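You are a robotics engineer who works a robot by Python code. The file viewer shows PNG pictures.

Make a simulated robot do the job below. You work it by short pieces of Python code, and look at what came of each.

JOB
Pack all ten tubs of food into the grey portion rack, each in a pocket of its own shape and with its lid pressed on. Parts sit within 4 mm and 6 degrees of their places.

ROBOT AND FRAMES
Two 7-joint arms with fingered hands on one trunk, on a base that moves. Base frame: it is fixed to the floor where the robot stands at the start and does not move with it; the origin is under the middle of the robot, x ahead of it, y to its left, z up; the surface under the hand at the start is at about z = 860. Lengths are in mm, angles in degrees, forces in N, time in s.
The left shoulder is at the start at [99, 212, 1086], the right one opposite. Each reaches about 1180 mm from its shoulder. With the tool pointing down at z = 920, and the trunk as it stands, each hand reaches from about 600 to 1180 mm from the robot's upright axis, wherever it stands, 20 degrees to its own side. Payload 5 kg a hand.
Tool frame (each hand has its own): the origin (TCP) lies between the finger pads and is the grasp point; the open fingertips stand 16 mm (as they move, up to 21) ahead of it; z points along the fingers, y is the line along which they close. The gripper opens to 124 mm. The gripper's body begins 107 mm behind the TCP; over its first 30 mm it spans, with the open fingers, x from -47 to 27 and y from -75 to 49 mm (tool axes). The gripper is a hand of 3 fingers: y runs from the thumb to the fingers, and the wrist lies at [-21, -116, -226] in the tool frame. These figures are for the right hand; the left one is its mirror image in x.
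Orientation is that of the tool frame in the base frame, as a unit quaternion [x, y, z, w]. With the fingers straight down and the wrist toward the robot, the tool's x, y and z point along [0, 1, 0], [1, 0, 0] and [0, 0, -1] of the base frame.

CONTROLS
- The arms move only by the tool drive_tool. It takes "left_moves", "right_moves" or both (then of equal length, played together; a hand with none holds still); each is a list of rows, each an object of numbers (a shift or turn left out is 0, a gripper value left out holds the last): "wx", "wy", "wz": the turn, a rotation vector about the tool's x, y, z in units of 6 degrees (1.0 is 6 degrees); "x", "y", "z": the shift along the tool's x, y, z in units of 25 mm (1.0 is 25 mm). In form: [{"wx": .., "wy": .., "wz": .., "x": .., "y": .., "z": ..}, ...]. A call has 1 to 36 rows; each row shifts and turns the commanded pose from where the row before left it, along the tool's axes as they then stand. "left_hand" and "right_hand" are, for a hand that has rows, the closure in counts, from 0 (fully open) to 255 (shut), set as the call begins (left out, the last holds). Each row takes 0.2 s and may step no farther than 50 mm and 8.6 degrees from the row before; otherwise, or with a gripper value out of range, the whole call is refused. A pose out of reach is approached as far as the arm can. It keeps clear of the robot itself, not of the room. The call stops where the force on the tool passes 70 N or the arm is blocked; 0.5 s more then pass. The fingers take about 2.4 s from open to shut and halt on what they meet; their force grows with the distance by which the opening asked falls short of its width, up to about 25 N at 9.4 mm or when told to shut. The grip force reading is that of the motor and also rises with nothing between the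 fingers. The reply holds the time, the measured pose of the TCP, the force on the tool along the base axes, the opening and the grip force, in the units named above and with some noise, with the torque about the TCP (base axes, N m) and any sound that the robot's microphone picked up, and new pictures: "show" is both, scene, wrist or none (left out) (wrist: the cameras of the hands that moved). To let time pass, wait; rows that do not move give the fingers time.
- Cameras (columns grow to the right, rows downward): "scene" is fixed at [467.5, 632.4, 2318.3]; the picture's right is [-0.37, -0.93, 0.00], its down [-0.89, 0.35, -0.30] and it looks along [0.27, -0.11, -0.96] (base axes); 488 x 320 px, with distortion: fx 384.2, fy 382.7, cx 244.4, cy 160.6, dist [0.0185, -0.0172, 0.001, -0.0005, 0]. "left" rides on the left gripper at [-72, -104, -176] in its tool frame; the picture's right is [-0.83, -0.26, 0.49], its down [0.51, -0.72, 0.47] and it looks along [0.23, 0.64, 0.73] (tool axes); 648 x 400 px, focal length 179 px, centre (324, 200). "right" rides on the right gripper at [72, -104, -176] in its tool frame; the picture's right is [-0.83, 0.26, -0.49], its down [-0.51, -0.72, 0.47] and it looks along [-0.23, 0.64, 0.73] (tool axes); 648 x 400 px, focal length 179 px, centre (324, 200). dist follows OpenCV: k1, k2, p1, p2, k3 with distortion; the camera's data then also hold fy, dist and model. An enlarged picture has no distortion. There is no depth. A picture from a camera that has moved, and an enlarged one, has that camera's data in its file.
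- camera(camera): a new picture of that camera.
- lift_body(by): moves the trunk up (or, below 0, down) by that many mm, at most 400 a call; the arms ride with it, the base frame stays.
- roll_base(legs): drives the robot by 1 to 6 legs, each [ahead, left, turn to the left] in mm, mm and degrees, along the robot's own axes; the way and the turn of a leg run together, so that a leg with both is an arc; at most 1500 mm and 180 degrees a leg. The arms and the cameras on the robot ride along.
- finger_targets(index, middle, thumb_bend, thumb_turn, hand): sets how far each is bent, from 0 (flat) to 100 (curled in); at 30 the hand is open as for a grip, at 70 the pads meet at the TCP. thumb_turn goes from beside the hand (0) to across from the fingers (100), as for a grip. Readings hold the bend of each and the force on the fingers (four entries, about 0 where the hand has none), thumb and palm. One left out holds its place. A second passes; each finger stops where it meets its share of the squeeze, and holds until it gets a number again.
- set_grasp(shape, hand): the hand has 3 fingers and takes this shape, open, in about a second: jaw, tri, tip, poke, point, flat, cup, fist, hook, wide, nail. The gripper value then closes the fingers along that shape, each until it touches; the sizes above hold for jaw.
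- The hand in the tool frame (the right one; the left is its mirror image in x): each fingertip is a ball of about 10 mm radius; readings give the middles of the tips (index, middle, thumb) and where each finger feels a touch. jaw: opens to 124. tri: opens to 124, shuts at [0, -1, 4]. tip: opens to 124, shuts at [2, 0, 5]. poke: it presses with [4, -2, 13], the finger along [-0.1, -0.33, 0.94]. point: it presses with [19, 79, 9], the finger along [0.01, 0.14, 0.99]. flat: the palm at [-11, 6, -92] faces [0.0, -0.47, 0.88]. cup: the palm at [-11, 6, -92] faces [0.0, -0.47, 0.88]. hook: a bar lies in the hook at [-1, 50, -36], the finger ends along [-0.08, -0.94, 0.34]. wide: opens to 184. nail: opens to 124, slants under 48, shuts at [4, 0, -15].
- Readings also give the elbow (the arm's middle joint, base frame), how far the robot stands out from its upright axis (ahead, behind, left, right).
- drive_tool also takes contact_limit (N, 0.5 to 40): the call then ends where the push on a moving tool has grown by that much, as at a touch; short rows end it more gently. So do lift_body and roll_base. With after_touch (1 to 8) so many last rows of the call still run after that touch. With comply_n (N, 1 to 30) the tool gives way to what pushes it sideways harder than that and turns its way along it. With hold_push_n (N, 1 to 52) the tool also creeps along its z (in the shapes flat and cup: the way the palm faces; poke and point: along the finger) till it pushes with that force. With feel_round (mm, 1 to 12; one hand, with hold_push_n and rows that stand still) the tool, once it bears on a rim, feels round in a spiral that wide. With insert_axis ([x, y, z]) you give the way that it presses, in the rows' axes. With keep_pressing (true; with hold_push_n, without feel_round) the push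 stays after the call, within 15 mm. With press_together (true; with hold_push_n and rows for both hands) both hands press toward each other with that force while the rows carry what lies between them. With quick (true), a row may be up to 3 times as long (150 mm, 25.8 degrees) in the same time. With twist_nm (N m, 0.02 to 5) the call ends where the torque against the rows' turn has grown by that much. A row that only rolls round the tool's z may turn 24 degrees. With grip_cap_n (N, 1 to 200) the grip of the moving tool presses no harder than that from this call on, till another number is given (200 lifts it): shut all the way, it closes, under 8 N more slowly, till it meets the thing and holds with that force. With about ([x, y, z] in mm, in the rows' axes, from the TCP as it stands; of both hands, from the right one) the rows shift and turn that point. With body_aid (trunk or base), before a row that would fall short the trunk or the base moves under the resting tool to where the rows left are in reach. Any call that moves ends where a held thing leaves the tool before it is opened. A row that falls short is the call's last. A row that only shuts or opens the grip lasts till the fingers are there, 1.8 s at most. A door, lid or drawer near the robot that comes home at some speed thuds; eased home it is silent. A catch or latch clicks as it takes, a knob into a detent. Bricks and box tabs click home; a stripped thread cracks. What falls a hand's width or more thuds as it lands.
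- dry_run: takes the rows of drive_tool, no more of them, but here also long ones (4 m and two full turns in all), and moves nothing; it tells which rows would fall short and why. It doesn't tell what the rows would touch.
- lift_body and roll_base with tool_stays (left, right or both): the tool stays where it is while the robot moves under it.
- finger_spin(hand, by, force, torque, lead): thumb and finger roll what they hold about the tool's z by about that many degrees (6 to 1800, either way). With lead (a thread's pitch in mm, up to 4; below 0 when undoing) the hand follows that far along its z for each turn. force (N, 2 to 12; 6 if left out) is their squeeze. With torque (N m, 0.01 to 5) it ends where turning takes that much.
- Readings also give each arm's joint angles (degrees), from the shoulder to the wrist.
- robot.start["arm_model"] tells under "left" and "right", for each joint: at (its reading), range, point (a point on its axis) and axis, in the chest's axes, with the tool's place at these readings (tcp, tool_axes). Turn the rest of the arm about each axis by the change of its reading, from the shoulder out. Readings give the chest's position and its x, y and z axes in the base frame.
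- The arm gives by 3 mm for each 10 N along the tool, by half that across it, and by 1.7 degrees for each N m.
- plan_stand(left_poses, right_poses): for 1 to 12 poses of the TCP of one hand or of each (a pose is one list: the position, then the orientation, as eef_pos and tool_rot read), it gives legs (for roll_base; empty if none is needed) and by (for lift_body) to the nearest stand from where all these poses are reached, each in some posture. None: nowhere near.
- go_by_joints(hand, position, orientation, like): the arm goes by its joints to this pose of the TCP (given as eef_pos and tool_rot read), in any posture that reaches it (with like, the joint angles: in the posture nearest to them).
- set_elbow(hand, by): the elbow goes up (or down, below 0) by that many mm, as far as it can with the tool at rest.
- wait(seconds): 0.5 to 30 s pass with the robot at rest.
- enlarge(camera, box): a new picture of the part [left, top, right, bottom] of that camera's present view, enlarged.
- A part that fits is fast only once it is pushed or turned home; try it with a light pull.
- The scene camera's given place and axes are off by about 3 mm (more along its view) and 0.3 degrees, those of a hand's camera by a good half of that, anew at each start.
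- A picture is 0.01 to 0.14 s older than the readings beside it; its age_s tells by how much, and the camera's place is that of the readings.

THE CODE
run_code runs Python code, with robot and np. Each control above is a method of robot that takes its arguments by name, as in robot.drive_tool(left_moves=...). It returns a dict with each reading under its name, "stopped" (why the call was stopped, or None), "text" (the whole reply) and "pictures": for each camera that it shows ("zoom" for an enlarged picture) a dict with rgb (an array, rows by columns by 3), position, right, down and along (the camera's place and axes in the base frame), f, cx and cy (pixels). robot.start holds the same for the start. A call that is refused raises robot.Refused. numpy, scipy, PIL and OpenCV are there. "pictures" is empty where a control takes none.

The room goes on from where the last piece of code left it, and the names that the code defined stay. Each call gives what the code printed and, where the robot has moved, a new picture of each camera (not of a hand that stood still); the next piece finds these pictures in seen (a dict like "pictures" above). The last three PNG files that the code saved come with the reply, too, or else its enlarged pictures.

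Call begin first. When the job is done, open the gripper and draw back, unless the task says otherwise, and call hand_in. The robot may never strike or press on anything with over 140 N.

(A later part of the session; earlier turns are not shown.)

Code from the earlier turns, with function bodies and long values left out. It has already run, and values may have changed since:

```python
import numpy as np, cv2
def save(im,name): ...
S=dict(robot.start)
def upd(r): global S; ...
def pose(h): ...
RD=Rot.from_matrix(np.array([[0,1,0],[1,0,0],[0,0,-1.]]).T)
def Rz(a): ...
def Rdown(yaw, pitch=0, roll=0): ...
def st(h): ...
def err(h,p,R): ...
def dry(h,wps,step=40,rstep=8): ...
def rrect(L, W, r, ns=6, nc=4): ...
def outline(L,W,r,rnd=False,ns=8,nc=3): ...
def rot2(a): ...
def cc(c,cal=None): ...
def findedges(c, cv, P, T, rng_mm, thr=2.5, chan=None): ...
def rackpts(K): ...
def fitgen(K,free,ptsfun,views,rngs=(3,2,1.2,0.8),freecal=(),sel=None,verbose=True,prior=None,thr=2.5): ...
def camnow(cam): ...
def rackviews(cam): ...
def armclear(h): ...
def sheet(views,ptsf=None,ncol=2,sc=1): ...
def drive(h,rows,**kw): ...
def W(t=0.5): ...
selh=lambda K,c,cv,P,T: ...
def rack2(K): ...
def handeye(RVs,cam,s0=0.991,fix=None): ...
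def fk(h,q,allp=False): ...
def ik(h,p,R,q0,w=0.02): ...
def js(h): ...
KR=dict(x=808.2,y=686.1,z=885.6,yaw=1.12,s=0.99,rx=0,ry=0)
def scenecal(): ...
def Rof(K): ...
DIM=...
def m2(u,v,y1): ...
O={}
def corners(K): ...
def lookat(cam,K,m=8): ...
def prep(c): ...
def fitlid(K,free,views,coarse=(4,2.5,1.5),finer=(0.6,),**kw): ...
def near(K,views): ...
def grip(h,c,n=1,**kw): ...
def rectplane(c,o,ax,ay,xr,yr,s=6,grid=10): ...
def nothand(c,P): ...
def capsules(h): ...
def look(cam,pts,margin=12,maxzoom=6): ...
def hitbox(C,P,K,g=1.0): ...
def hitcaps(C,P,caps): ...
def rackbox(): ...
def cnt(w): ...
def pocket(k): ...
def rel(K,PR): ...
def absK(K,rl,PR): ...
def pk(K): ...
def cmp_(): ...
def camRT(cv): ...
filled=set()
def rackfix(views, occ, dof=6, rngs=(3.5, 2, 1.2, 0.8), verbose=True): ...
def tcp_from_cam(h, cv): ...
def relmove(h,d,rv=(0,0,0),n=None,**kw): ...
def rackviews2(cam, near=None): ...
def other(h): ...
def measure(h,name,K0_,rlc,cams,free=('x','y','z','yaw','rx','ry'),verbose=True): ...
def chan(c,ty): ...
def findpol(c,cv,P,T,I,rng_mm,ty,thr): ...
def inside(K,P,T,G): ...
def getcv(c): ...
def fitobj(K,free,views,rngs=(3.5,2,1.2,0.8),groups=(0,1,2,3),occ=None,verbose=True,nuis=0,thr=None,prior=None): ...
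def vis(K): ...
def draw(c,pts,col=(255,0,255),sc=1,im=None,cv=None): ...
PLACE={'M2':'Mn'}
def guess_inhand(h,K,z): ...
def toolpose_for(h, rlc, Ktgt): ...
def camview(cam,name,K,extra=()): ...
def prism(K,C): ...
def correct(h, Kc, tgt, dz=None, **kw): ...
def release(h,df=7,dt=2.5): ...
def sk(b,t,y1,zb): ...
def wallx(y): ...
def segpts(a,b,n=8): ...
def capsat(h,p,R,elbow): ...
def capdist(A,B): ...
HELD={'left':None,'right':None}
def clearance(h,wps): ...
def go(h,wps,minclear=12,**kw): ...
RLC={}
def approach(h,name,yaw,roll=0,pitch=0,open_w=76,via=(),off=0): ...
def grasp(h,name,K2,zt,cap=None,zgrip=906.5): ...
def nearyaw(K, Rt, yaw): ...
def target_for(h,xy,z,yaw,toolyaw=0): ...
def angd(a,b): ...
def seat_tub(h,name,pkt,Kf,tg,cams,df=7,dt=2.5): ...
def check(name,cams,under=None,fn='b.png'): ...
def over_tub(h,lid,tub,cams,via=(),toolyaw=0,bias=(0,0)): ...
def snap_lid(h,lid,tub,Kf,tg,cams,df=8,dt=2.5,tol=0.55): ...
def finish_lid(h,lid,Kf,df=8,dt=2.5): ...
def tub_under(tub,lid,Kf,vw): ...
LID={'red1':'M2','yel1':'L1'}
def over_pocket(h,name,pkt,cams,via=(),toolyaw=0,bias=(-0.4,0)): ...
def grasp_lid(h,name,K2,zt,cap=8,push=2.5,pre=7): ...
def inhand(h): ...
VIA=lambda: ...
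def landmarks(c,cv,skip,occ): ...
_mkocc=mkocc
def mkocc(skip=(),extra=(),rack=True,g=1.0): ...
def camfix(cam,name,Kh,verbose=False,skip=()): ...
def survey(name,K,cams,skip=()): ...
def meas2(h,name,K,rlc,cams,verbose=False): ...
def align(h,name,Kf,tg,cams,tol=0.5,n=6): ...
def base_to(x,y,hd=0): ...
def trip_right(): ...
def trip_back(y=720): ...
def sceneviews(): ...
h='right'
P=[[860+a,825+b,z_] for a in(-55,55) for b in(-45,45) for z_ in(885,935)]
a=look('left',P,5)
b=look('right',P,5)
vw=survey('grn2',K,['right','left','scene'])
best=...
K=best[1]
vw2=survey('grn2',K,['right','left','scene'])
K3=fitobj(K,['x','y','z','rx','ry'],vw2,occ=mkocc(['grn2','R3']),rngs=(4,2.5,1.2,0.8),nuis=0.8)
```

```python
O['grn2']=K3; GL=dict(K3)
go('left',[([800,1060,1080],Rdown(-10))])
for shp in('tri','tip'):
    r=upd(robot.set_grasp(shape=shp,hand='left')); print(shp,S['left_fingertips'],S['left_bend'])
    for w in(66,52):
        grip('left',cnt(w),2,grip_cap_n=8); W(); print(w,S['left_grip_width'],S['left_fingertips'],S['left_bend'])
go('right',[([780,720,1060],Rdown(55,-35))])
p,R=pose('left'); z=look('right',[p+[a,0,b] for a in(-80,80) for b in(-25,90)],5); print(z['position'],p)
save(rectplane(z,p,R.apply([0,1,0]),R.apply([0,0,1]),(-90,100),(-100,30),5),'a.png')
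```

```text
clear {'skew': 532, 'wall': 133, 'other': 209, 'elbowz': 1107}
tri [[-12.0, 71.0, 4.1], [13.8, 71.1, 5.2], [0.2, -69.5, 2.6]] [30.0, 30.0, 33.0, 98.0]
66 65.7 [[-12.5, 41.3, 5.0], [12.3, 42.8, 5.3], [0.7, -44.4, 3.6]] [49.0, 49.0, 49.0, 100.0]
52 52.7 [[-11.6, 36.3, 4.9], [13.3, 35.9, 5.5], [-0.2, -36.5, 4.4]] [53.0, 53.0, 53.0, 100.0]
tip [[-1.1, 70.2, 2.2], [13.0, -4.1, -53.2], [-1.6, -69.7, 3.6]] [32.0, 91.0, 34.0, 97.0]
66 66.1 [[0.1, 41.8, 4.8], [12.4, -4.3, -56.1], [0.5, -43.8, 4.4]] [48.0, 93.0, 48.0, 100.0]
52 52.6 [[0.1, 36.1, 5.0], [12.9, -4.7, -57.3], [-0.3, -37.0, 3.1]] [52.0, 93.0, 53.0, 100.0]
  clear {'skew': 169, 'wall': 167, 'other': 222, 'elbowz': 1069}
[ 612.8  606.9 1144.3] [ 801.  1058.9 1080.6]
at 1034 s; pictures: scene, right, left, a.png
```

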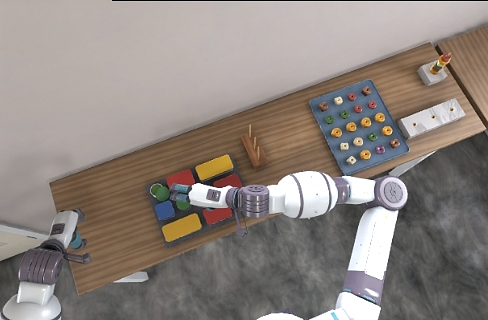

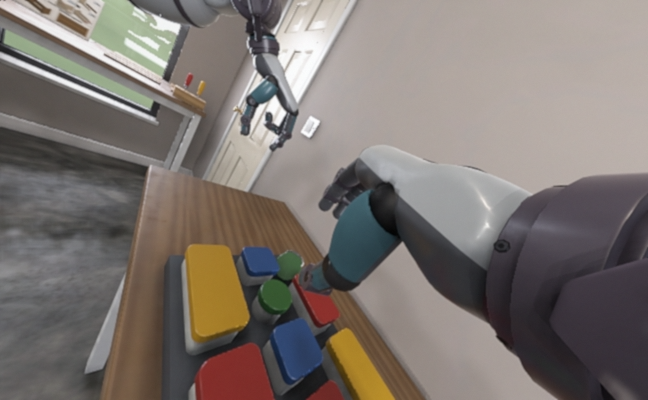

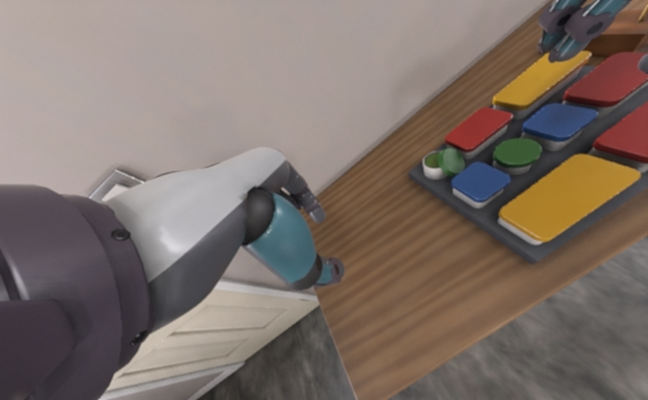

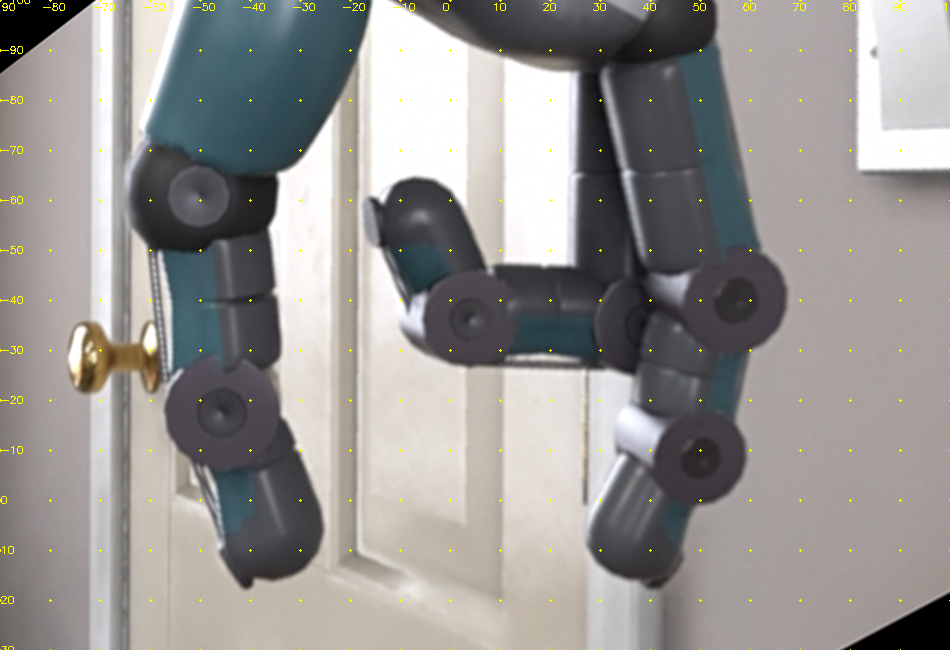

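```python
import inspect
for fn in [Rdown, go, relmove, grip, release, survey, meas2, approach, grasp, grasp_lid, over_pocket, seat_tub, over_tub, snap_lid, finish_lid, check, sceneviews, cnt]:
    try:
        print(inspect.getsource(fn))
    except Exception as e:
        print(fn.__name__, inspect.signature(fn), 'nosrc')
```

```text
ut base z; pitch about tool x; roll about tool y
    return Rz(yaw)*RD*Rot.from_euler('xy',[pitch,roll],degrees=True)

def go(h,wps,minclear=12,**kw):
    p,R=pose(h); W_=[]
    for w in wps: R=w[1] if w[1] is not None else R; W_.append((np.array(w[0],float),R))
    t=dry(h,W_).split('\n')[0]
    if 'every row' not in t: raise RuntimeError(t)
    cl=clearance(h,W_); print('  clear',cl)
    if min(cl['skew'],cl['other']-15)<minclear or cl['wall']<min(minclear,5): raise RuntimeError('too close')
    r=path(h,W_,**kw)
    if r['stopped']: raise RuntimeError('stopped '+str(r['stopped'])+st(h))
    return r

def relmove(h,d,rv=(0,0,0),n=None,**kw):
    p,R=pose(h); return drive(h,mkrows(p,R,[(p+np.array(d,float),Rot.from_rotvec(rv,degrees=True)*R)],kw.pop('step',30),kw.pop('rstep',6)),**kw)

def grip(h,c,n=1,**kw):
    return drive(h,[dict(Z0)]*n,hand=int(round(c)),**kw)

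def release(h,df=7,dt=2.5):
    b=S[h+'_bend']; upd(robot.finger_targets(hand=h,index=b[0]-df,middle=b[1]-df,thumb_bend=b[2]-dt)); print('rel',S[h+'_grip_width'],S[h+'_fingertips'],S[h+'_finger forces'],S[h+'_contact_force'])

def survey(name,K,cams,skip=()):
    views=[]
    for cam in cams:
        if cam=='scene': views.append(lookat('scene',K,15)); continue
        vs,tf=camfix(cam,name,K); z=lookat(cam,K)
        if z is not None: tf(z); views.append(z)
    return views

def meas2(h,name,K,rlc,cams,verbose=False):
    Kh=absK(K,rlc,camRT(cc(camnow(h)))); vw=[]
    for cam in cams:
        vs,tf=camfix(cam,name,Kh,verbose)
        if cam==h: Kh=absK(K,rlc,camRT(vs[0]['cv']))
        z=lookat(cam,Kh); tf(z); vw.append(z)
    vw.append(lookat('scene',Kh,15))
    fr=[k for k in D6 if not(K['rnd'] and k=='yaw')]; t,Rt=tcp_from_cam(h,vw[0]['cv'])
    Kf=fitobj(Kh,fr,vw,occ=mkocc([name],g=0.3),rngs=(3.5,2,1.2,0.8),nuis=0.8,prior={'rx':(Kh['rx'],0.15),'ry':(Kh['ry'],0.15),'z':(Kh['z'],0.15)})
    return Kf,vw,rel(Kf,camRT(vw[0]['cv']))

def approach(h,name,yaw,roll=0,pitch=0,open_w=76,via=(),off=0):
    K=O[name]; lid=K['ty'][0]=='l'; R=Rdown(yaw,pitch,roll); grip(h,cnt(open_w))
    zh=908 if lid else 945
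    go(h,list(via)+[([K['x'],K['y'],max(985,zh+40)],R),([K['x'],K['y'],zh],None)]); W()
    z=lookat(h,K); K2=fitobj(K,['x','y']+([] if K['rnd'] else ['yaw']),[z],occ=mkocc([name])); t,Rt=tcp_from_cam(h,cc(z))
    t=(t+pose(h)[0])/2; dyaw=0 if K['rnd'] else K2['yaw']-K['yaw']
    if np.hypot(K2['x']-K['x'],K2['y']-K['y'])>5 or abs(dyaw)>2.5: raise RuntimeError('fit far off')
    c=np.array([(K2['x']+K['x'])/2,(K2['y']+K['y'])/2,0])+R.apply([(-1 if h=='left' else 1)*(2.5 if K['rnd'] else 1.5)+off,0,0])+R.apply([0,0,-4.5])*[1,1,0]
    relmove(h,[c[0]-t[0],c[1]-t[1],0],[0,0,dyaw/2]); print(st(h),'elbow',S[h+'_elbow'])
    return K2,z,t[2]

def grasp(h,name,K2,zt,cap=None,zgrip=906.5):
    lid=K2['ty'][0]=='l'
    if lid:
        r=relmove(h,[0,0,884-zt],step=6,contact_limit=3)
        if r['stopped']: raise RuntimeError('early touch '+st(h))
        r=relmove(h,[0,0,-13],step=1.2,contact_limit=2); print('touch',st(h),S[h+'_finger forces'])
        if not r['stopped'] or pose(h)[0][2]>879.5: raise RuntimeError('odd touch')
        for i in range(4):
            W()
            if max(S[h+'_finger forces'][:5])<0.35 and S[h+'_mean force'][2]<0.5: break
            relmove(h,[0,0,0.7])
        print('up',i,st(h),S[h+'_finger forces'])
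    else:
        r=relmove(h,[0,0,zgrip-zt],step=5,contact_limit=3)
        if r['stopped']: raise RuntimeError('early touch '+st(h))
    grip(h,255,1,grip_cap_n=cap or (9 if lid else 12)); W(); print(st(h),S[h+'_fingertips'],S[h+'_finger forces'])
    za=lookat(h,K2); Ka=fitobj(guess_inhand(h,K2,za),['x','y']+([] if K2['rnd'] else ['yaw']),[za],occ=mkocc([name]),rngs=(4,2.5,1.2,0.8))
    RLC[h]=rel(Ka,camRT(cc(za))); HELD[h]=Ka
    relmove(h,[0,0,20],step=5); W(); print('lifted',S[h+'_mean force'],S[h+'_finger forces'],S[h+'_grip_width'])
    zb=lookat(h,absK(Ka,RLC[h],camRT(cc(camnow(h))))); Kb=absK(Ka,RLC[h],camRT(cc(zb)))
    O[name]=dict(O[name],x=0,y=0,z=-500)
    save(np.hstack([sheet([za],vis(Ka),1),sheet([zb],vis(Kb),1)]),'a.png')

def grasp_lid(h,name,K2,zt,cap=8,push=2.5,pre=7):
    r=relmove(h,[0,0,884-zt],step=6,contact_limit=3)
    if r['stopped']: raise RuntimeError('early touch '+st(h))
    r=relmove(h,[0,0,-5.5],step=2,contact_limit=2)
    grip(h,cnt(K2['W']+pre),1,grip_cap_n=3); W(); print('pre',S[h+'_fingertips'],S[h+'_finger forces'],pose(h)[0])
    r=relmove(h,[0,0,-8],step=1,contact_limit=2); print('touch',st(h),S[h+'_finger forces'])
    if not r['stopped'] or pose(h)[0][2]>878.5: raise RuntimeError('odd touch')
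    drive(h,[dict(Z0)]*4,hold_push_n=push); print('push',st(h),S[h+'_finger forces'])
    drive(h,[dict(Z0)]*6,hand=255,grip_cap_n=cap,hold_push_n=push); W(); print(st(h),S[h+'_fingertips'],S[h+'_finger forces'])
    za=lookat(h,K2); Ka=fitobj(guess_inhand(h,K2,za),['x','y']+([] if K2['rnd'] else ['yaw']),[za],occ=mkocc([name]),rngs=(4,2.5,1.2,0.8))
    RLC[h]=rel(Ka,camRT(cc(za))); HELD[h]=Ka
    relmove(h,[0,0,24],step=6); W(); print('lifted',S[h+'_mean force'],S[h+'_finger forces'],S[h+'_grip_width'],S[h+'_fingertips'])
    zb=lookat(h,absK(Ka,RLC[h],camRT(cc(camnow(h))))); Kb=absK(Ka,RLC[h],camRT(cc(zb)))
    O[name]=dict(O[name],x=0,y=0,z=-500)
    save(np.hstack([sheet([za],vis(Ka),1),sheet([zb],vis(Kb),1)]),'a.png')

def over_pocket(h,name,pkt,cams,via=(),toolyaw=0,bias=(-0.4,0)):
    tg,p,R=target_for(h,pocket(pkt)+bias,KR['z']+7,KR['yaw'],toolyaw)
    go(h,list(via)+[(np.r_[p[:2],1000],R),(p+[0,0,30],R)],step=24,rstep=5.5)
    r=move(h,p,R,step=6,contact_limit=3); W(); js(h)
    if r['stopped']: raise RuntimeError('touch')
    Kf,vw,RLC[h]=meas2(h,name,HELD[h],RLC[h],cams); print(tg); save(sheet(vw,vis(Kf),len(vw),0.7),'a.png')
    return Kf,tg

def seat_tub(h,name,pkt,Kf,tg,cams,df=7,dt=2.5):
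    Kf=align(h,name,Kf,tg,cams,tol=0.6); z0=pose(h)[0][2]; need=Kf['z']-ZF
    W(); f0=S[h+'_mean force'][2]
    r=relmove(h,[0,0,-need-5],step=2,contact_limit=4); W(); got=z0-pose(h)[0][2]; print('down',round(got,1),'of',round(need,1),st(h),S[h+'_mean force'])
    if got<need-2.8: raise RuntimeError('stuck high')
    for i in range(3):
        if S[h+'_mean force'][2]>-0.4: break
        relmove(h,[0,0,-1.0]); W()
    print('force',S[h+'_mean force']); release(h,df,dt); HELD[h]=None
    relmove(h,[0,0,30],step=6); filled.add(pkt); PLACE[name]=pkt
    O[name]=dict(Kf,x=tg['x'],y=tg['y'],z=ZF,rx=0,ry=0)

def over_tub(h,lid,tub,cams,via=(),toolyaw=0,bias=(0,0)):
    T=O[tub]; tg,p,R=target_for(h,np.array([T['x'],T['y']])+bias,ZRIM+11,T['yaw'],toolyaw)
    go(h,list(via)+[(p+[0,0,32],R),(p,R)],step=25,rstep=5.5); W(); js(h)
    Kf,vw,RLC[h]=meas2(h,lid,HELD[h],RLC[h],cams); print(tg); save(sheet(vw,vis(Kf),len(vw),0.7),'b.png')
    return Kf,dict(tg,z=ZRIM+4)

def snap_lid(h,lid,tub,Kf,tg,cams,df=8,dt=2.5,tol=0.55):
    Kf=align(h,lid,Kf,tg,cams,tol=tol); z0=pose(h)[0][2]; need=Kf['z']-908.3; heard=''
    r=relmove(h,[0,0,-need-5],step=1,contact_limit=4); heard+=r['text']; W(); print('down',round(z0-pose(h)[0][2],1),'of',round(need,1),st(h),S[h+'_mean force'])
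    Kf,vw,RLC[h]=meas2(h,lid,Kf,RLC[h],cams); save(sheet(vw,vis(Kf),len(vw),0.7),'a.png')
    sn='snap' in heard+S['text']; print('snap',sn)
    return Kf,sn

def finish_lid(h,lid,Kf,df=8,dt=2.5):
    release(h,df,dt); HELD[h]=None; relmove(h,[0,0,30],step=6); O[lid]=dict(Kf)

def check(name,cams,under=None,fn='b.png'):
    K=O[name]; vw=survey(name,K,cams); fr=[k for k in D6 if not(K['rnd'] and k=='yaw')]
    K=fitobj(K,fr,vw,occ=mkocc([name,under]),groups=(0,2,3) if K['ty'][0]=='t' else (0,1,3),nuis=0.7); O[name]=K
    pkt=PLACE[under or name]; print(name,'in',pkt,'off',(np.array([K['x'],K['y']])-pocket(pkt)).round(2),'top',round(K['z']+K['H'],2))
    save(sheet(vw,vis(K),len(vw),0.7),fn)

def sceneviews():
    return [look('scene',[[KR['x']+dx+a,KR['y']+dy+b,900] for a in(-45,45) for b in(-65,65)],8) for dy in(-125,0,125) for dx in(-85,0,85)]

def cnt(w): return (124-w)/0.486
at 1034 s; pictures: none, as the robot has not moved
```

```python
z=look('scene',[[KR['x']+a,KR['y']+b,900] for a in(-140,140) for b in(-200,200)],8)
save(z['rgb'],'a.png')
z2=look('scene',[[875+a,800+b,900] for a in(-60,60) for b in(-80,80)],8)
save(z2['rgb'],'b.png')
for k,v in O.items(): print(k,{a:(round(float(b),1) if not isinstance(b,(str,bool)) else b) for a,b in v.items()})
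print(PLACE,LID,filled); print({k:pocket(k).round(1) for k in filled})
print(st('left'),st('right'))
```

```text
Traceback (most recent call last):
  File "code112", line 5, in <module>
    for k,v in O.items(): print(k,{a:(round(float(b),1) if not isinstance(b,(str,bool)) else b) for a,b in v.items()})
                                            ~~~~~^^^
TypeError: float() argument must be a string or a real number, not 'list'
at 1034 s; pictures: a.png, b.png
```

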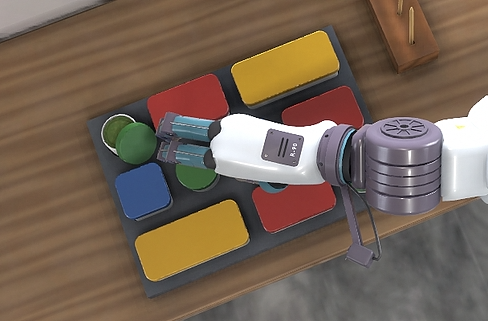

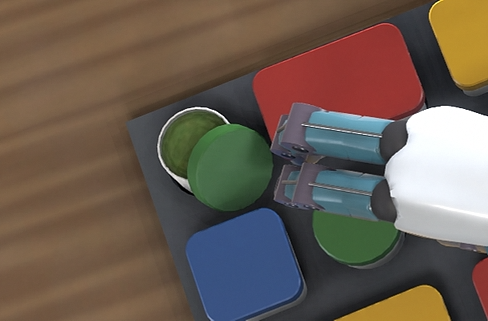

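```python
for k,v in O.items(): print(k,{a:(round(float(b),1) if isinstance(b,(float,int,np.floating)) and not isinstance(b,bool) else b) for a,b in v.items() if a!='q'})
print(PLACE,LID,filled); print({k:pocket(k).round(1).tolist() for k in filled})
print(st('left'));print(st('right')); print(S['text'])
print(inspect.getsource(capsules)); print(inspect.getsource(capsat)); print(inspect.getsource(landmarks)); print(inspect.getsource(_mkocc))
```

```text
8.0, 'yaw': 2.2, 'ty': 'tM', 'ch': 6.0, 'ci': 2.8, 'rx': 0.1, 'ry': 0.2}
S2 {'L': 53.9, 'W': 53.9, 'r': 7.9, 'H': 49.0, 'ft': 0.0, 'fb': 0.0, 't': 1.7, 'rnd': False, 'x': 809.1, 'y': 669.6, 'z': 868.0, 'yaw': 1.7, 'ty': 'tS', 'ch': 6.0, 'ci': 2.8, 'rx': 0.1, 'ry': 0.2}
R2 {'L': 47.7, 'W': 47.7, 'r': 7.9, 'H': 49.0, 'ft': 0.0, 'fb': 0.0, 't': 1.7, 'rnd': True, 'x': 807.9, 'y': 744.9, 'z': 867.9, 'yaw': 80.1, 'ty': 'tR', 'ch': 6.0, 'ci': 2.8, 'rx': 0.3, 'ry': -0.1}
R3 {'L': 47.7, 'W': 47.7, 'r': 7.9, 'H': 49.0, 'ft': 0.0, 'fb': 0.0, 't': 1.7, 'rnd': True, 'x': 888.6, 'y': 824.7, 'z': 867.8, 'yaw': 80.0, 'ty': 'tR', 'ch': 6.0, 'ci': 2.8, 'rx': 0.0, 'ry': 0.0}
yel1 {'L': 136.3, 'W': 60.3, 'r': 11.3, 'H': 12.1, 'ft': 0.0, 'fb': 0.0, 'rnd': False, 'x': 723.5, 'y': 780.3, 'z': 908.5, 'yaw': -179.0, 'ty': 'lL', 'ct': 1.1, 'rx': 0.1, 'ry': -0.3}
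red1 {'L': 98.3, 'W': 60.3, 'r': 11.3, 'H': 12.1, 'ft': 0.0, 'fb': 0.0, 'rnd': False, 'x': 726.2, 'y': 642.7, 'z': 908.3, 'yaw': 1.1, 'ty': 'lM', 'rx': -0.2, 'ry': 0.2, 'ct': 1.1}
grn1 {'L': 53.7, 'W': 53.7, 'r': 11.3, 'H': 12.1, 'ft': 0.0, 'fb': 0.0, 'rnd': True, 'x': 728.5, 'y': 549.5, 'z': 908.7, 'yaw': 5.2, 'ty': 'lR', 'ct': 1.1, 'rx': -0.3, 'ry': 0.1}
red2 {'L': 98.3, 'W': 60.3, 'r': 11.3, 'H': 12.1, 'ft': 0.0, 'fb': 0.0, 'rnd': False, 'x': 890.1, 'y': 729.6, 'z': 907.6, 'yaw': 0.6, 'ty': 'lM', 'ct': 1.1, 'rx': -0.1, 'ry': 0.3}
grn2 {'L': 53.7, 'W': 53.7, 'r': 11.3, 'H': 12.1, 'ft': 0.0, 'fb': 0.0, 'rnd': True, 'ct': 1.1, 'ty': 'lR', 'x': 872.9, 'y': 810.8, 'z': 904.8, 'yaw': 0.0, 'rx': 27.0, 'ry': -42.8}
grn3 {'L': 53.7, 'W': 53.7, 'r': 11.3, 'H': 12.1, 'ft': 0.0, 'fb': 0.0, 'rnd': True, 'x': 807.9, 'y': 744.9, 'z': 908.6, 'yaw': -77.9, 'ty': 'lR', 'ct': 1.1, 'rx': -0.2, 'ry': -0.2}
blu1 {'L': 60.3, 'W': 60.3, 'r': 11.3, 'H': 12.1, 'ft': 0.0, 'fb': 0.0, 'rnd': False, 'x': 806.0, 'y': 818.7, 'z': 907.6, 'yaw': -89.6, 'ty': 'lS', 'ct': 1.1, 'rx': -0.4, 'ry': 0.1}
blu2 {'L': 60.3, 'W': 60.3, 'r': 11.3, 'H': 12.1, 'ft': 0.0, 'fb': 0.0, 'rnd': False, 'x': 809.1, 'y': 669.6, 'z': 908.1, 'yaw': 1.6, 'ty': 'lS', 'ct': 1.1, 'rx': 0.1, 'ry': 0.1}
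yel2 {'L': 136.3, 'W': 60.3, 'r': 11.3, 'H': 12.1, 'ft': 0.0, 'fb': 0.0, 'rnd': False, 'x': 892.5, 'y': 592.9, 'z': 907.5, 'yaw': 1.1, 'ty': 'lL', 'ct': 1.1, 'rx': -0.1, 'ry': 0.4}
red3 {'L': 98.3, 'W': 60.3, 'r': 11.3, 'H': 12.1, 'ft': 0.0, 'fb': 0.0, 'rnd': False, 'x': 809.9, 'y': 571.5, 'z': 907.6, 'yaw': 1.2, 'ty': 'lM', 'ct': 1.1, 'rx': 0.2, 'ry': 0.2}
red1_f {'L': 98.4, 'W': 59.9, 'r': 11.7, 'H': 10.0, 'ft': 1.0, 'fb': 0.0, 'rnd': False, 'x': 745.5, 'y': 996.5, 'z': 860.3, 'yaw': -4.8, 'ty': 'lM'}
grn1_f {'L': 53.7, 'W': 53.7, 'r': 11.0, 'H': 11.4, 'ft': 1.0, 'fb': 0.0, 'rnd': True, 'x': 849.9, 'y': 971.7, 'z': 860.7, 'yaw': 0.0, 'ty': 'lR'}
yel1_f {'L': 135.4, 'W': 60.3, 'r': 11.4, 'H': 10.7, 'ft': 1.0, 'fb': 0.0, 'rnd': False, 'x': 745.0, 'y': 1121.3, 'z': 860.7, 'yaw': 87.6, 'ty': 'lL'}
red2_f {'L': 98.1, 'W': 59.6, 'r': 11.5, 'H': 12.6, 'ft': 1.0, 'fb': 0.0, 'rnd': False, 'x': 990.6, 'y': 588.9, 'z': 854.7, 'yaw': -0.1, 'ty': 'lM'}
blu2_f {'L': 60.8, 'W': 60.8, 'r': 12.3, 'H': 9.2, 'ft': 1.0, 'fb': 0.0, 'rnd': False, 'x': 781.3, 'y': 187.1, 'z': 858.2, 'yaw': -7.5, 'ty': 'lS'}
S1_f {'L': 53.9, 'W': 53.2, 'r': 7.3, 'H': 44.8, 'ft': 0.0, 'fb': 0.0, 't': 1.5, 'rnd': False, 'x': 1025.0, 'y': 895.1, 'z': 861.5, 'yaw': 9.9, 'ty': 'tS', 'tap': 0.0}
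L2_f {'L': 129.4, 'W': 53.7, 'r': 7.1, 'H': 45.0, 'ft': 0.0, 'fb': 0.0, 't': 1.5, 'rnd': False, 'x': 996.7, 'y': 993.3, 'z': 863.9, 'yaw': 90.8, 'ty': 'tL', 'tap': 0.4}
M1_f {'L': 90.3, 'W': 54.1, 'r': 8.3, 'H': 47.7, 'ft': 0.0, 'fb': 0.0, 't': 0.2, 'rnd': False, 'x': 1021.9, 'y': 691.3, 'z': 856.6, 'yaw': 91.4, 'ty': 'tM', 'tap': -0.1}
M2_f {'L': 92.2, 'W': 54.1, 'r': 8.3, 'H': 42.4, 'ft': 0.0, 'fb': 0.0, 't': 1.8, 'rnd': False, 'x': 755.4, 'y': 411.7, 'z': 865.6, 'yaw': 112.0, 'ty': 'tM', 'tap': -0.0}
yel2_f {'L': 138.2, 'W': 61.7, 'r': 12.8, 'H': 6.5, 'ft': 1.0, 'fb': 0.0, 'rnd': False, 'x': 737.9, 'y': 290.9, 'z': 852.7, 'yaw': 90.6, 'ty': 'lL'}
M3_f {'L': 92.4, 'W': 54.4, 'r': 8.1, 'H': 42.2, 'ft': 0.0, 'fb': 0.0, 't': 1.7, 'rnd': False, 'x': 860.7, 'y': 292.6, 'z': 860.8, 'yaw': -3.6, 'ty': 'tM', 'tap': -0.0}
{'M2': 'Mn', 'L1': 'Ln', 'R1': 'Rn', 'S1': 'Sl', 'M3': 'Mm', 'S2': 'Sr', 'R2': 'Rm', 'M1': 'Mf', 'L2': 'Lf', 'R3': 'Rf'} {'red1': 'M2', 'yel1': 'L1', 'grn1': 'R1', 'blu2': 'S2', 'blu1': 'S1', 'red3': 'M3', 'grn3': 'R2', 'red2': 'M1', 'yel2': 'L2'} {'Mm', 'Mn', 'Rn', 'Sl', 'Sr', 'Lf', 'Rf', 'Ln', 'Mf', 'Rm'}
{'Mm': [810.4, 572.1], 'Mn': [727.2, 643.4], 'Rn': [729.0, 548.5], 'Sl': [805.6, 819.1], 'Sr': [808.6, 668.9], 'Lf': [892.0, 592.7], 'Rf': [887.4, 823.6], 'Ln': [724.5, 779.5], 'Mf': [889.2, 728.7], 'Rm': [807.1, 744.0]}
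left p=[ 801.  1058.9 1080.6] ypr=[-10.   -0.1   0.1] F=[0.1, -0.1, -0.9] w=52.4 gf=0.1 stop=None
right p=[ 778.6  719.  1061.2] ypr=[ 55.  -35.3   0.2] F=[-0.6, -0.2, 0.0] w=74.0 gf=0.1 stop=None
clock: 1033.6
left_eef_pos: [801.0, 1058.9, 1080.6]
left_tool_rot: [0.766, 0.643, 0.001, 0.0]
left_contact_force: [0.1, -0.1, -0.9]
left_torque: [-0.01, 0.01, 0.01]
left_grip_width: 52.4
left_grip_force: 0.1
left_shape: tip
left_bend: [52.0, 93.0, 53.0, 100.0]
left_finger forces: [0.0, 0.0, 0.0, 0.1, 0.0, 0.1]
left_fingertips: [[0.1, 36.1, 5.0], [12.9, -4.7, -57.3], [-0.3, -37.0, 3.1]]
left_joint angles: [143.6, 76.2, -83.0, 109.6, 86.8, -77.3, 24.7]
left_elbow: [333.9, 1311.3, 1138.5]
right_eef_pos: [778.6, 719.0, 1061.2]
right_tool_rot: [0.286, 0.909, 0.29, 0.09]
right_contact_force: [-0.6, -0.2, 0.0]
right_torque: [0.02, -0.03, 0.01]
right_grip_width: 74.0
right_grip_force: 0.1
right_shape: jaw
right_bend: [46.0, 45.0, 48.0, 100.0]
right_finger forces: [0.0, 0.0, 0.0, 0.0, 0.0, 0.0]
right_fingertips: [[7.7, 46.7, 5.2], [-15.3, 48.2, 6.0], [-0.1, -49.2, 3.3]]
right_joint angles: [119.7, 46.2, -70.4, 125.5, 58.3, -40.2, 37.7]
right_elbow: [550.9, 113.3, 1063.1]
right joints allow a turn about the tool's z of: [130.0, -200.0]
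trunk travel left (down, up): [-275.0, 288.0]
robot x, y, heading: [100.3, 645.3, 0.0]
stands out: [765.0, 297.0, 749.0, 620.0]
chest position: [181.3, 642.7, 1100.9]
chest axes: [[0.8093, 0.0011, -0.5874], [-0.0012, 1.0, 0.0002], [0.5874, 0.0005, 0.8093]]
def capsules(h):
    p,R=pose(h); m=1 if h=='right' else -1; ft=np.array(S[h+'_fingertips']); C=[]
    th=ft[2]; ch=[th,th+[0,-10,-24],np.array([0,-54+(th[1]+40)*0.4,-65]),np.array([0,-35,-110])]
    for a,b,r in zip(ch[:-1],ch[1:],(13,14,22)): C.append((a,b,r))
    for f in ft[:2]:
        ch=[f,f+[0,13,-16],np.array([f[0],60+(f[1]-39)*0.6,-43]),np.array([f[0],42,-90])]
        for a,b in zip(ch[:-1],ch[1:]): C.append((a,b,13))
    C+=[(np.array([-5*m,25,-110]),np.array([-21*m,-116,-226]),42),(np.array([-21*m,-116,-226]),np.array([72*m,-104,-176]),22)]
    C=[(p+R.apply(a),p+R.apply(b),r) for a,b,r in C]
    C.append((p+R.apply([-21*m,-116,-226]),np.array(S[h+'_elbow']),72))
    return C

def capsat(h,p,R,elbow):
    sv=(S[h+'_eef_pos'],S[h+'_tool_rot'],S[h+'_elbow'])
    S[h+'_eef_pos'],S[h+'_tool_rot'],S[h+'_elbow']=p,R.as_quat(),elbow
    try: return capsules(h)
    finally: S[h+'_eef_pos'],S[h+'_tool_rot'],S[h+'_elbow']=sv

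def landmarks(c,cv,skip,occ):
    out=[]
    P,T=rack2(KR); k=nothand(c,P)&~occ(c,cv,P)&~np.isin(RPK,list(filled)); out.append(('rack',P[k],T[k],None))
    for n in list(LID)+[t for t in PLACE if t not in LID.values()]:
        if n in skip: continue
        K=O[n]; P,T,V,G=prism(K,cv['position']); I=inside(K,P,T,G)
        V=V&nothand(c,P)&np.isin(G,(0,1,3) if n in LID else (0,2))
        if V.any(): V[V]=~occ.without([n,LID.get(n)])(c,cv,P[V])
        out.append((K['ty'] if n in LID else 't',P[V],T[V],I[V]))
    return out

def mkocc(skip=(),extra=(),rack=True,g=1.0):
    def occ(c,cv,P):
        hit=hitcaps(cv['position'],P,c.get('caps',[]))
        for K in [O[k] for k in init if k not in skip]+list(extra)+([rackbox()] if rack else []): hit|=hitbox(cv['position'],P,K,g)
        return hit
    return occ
at 1034 s; pictures: none, as the robot has not moved
```

```python
h='right'
K=O['red2']; R=Rdown(0.6)
grip(h,cnt(72))
go(h,[([850,720,1030],R),([K['x'],723,990],R),([K['x'],723,950],None)]); W()
print(st(h),S[h+'_fingertips'],S[h+'_elbow'])
vs,tf=camfix(h,'red2',K,True); z=lookat(h,K); tf(z)
K2=fitobj(K,['x','y','yaw'],[z],occ=mkocc(['red2','M1']),groups=(0,1,3)); t,Rt=tcp_from_cam(h,z['cv']); print(t,(Rt*RD.inv()).as_euler('ZYX',degrees=True))
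save(sheet([z],vis(K2),1),'a.png')
```

```text
clear {'skew': 120, 'wall': 123, 'other': 185, 'elbowz': 1074}
right p=[890.6 721.7 949.6] ypr=[ 0.5 -0.1 -0.2] F=[-0.2, 0.9, 0.2] w=74.0 gf=0.0 stop=None [[8.4, 45.0, 5.0], [-15.5, 46.1, 5.2], [-0.1, -46.8, 4.6]] [658.8, 275.6, 1105.0]
  camfix right [ 0.67 -0.18 -1.35  0.04  0.   -0.01] 475 0.051
{'x': 890.3, 'y': 728.9, 'yaw': 0.79} [(39, 0.11, 2)] 
[890.40564872 721.8551105  949.307081  ] [ 4.92587002e-01 -4.68738085e-04 -1.55898764e-01]
at 1038 s; pictures: scene, right, a.png
```

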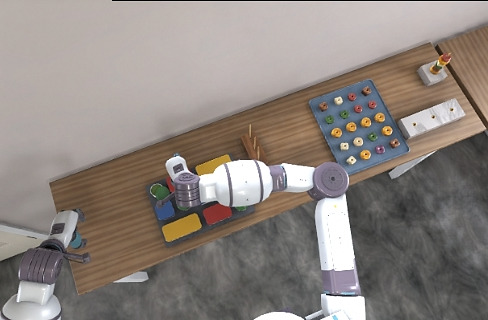

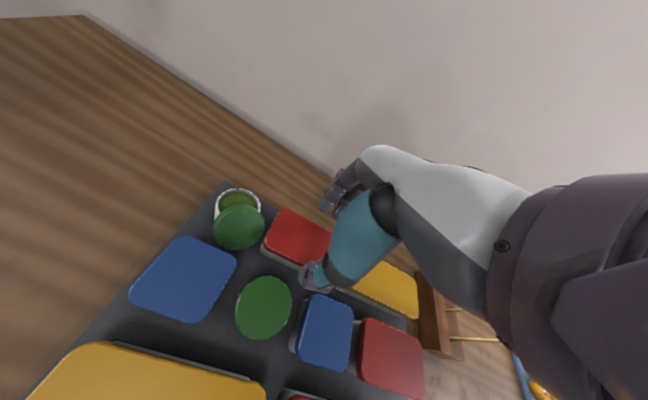

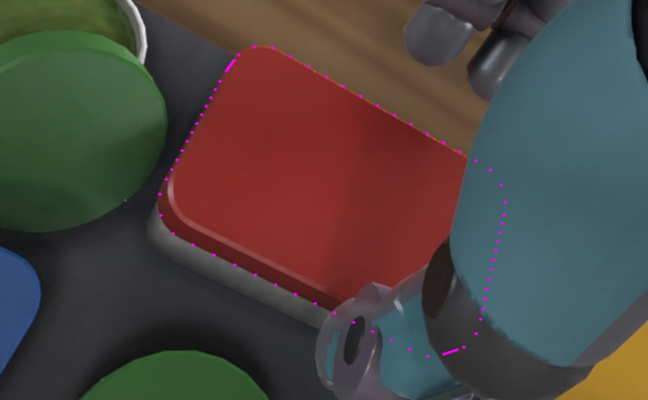

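```python
relmove(h,[0,1.3,0])
r=relmove(h,[0,0,916.5-949.3],step=4,contact_limit=2.5); W(); print(st(h),S[h+'_finger forces'],S[h+'_mean force'])
assert not r['stopped']
grip(h,255,1,grip_cap_n=12); W(); print(st(h),S[h+'_fingertips'],S[h+'_finger forces'],S[h+'_mean force'])
vs,tf=camfix(h,'red2',K,True); za=lookat(h,K); tf(za)
Ka=fitobj(K2,['x','y','yaw'],[za],occ=mkocc(['red2','M1']),groups=(0,1,3))
RLC[h]=rel(Ka,camRT(za['cv'])); P_M1=pose(h); T_M1=tcp_from_cam(h,za['cv']); print(T_M1[0]); K_M1=dict(Ka)
r=relmove(h,[0,0,8],step=2,contact_limit=5); W(); print(st(h),S[h+'_finger forces'],S[h+'_mean force'])
zb=lookat(h,Ka); Kb=absK(Ka,RLC[h],camRT(cc(zb)))
save(np.hstack([sheet([za],vis(Ka),1),sheet([zb],vis(Kb),1)]),'a.png')
```

```text
right p=[891.3 724.9 916.1] ypr=[ 0.5 -0.1 -0.2] F=[0.4, -0.1, -0.5] w=74.0 gf=0.0 stop=None [0.0, 0.0, 0.1, 0.0, 0.0, 0.0] [0.26, 0.34, -0.21]
right p=[891.8 725.  915.7] ypr=[ 0.6 -0.2 -0.2] F=[1.9, -0.4, 0.2] w=53.4 gf=12.2 stop=None [[9.5, 34.3, 5.4], [-15.5, 35.9, 5.3], [0.4, -39.1, 4.8]] [7.3, 5.0, 0.0, 0.0, 10.9, 0.0] [0.72, 0.06, 0.17]
  camfix right [ 0.17 -1.44 -0.95  0.11  0.06  0.03] 504 0.049
{'x': 889.83, 'y': 728.56, 'yaw': 1.95} [(30, 0.16, 2)] 
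[890.05657052 723.70583556 915.97272981]
right p=[889.1 722.4 923.8] ypr=[ 0.6 -0.2 -0.3] F=[1.5, 0.5, -2.3] w=53.6 gf=11.9 stop=None [7.2, 5.2, 0.0, 0.0, 10.6, 0.0] [1.62, -0.03, -2.78]
at 1045 s; pictures: scene, right, a.png
```

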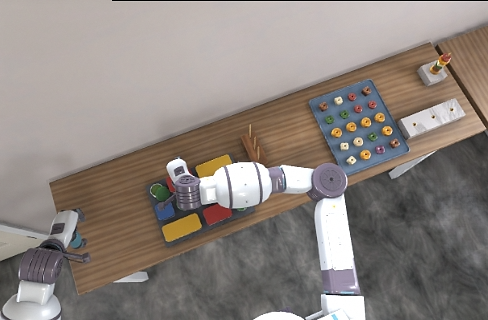

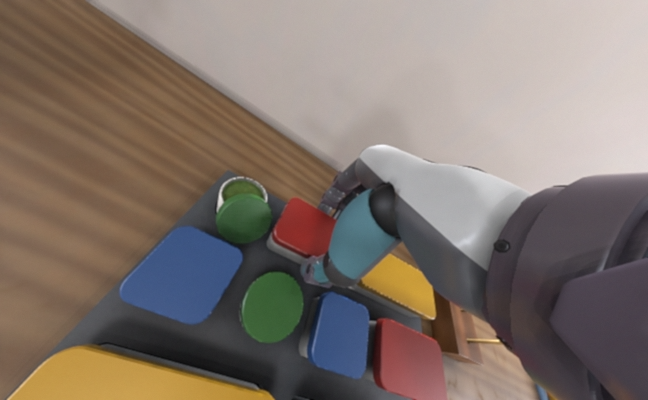

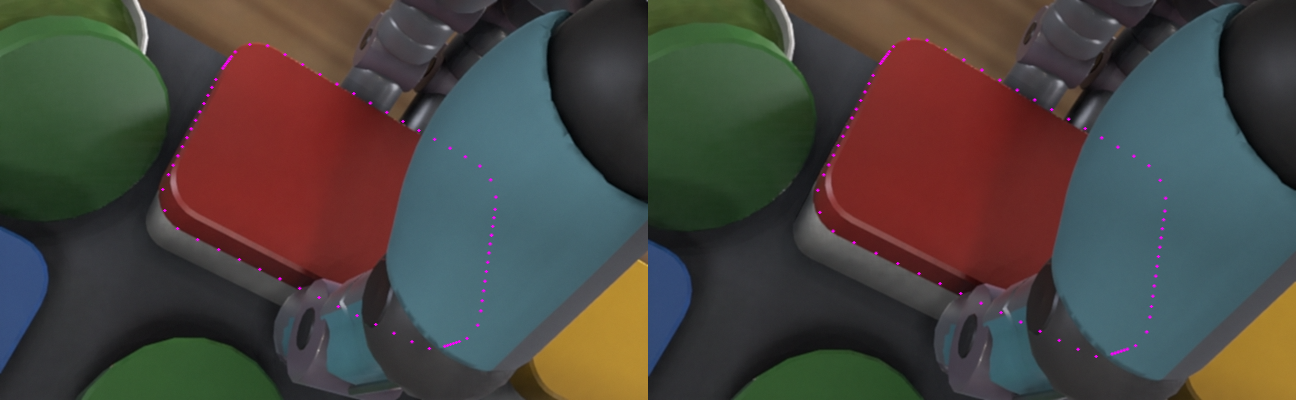

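```python
r=relmove(h,[0.5,0,22],step=3,contact_limit=5); W(); print(st(h),S[h+'_finger forces'],S[h+'_mean force'])
HELD[h]=Ka
O['red2']=dict(O['red2'],x=0,y=0,z=-500); O['M1']=dict(O['M1'],x=0,y=0,z=-500); LID.pop('red2'); PLACE.pop('M1'); filled.discard('Mf')
zb=lookat(h,absK(Ka,RLC[h],camRT(cc(camnow(h))))); Kb=absK(Ka,RLC[h],camRT(cc(zb))); print(pk(Kb))
save(sheet([zb],vis(Kb),1),'a.png')
```

```text
right p=[891.1 724.4 946. ] ypr=[ 0.5 -0.1 -0.2] F=[-0.5, 0.3, -2.6] w=53.3 gf=11.5 stop=None [6.8, 4.5, 0.0, 0.0, 11.3, 0.1] [0.38, -0.28, -2.18]
{'x': 890.15, 'y': 728.37, 'z': 937.74, 'yaw': 1.87, 'rx': -0.26, 'ry': 0.38}
at 1047 s; pictures: scene, right, a.png
```

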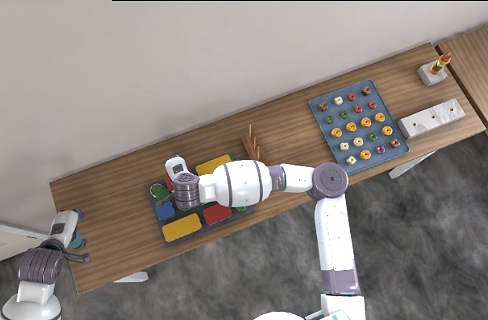

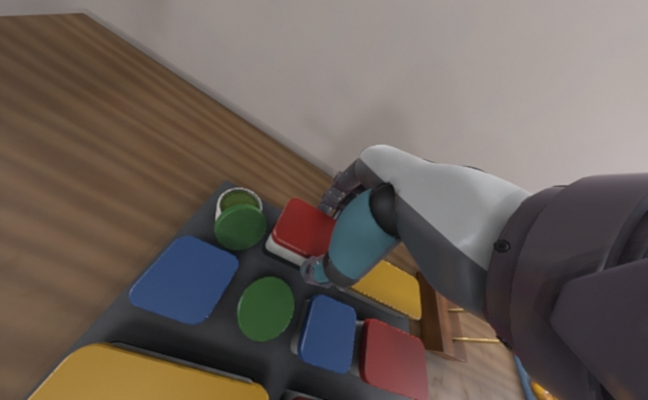

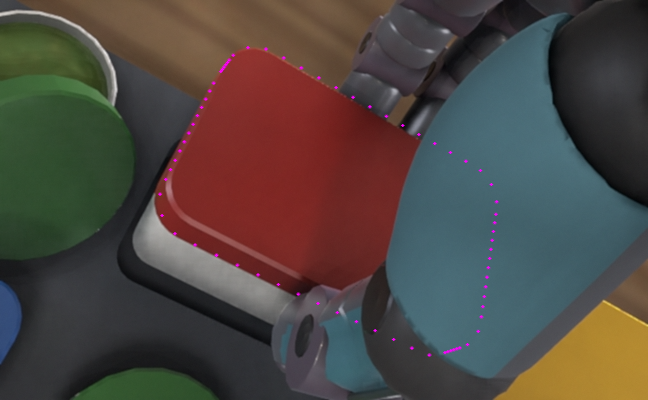

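```python
r=relmove(h,[0,0,4],step=4)
r=relmove(h,[105,0,0],step=12,contact_limit=6); print(st(h))
assert not r['stopped']
r=relmove(h,[0,0,-32],step=5,contact_limit=3); print(st(h))
if not r['stopped']: r=relmove(h,[0,0,-14],step=1.5,contact_limit=3)
W(); print(st(h),S[h+'_finger forces'],S[h+'_mean force'])
zb=lookat(h,absK(Ka,RLC[h],camRT(cc(camnow(h))))); Kb=absK(Ka,RLC[h],camRT(cc(zb))); print(pk(Kb))
save(sheet([zb],vis(Kb),1),'a.png')
```

```text
right p=[995.9 723.  951. ] ypr=[ 0.5  0.  -0.3] F=[0.1, -0.2, -1.8] w=54.1 gf=11.7 stop=None
right p=[996.9 723.  919.2] ypr=[ 0.5 -0.1 -0.2] F=[0.1, -0.4, -1.9] w=54.1 gf=11.2 stop=None
  >> stopped in row 10 (right hand): the force on the tool changed by as much as was asked; the commanded pose now lies on the row's line, as far along as the tool got
right p=[995.9 723.9 908.1] ypr=[ 0.5 -0.1 -0.2] F=[0.6, 0.7, -1.7] w=54.1 gf=11.9 stop=None [7.3, 4.5, 0.0, 0.1, 11.9, 0.0] [-0.14, -0.19, -1.93]
{'x': 995.56, 'y': 729.01, 'z': 900.08, 'yaw': 1.87, 'rx': -0.12, 'ry': 0.37}
at 1057 s; pictures: scene, right, a.png
```

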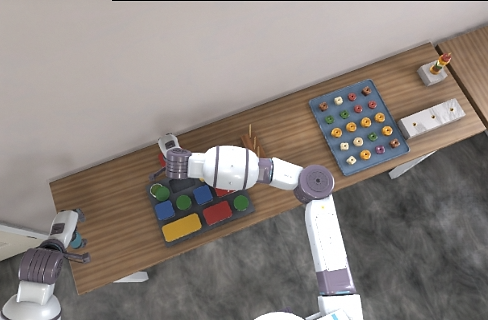

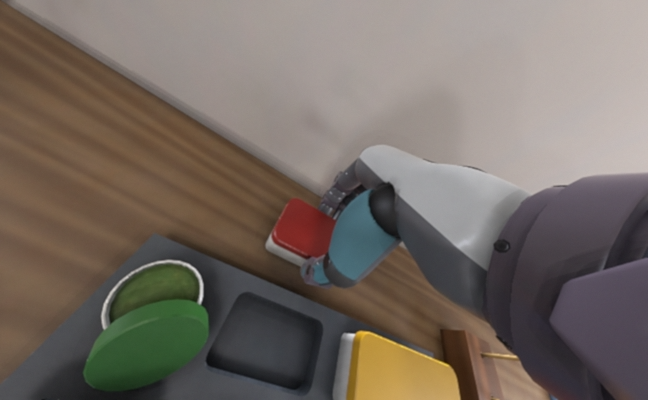

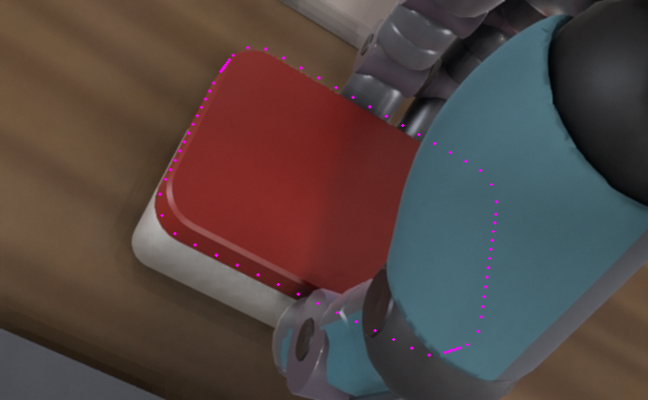

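```python
for i in range(4):
    if S[h+'_mean force'][2]>-0.4: break
    relmove(h,[0,0,-0.8]); W(); print(st(h),S[h+'_mean force'])
grip(h,cnt(78)); W(); HELD[h]=None; print(st(h),S[h+'_fingertips'],S[h+'_finger forces'])
relmove(h,[0,0,35],step=7); W()
O['red2']=dict(Kb,z=900.5,rx=0,ry=0); O['M1']=dict(O['M1'],x=Kb['x'],y=Kb['y'],z=860.5,yaw=Kb['yaw'],rx=0,ry=0)
vs,tf=camfix(h,'red2',O['red2'],True); z=lookat(h,O['red2']); tf(z)
O['red2']=fitobj(O['red2'],['x','y','yaw'],[z],occ=mkocc(['red2','M1']),groups=(0,1,3))
zg=lookat(h,O['grn2']); tf(zg)
save(np.hstack([sheet([z],vis(O['red2']),1),sheet([zg],vis(O['grn2']),1)]),'a.png')
```

```text
right p=[996.1 722.4 907.7] ypr=[ 0.5 -0.1 -0.2] F=[-0.2, -0.7, 0.6] w=54.1 gf=12.1 stop=None [-0.2, -0.42, 0.08]
right p=[995.3 722.1 907.1] ypr=[ 0.5 -0.1 -0.2] F=[-0.6, 0.0, -1.1] w=76.3 gf=0.0 stop=None [[7.9, 47.5, 4.8], [-15.9, 47.7, 4.8], [-0.5, -50.2, 4.1]] [0.1, 0.0, 0.0, 0.0, 0.0, 0.0]
  camfix right [ 0.35 -0.22 -1.07  0.06  0.09  0.06] 158 0.168
{'x': 991.85, 'y': 728.72, 'yaw': 0.83} [(31, 0.04, 2)]
at 1062 s; pictures: scene, right, a.png
```

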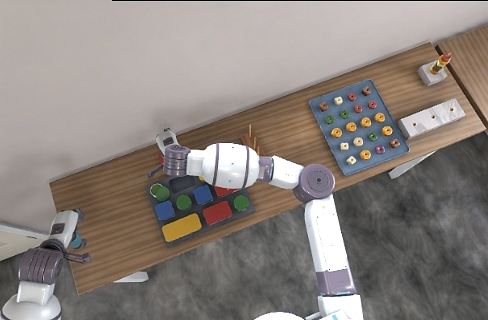

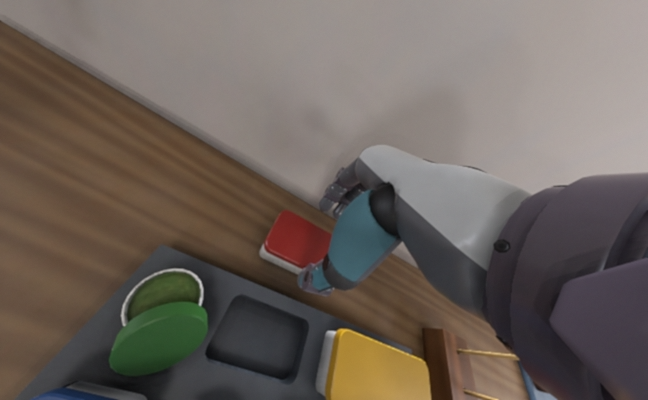

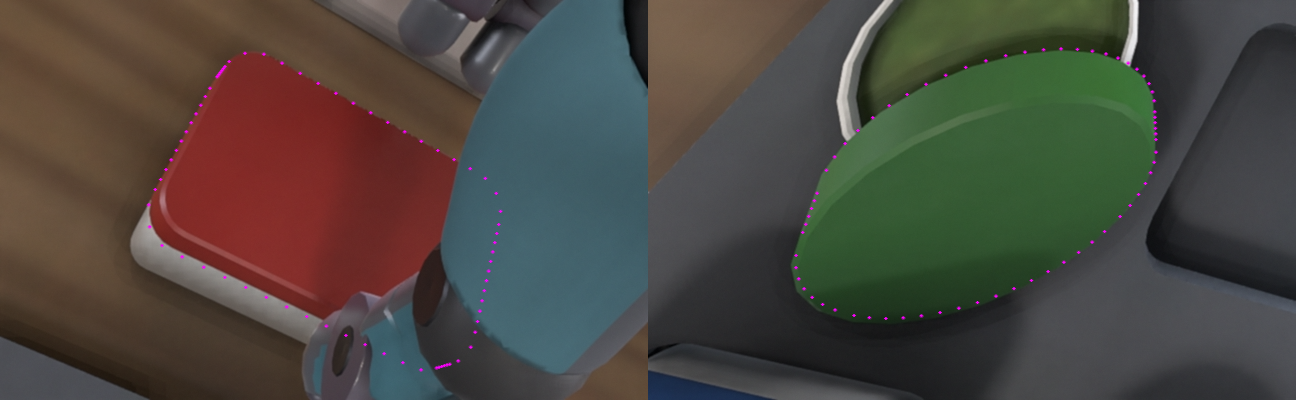

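```python
O['M1'].update(x=O['red2']['x'],y=O['red2']['y'],yaw=O['red2']['yaw'])
grip(h,cnt(40))
go('right',[([995,722,985],None),([995,680,990],Rdown(45))]); W(); print(st('right'),S['right_elbow'])
vs,tf=camfix('right','grn2',O['grn2'],True); zg2=lookat('right',O['grn2']); tf(zg2)
zs=lookat('scene',O['grn2'],15)
GL2=fitobj(O['grn2'],['x','y','z','rx','ry'],[zg,zg2,zs],occ=mkocc(['grn2','R3']),nuis=0.7,rngs=(2.5,1.5,1.0,0.7))
save(sheet([zg,zg2,zs],vis(GL2),3,0.7),'a.png')
```

```text
clear {'skew': 59, 'wall': 27, 'other': 211, 'elbowz': 1084}
right p=[996.6 678.7 990.9] ypr=[45.2  0.1 -0. ] F=[0.0, -0.3, 0.1] w=39.9 gf=0.0 stop=None [646.4, 262.9, 1089.5]
  camfix right [ 1.75 -0.31 -1.73  0.12  0.23  0.04] 613 0.103
{'x': 872.6, 'y': 810.66, 'z': 905.12, 'rx': 27.55, 'ry': -42.74} [(67, 0.05, 0), (68, 0.07, 0), (67, 0.07, 0)] [[0.2, -0.1, -0.4], [-0.2, 0.1, 0.4], [0.0, 0.0, 0.0]]
at 1066 s; pictures: scene, right, a.png
```

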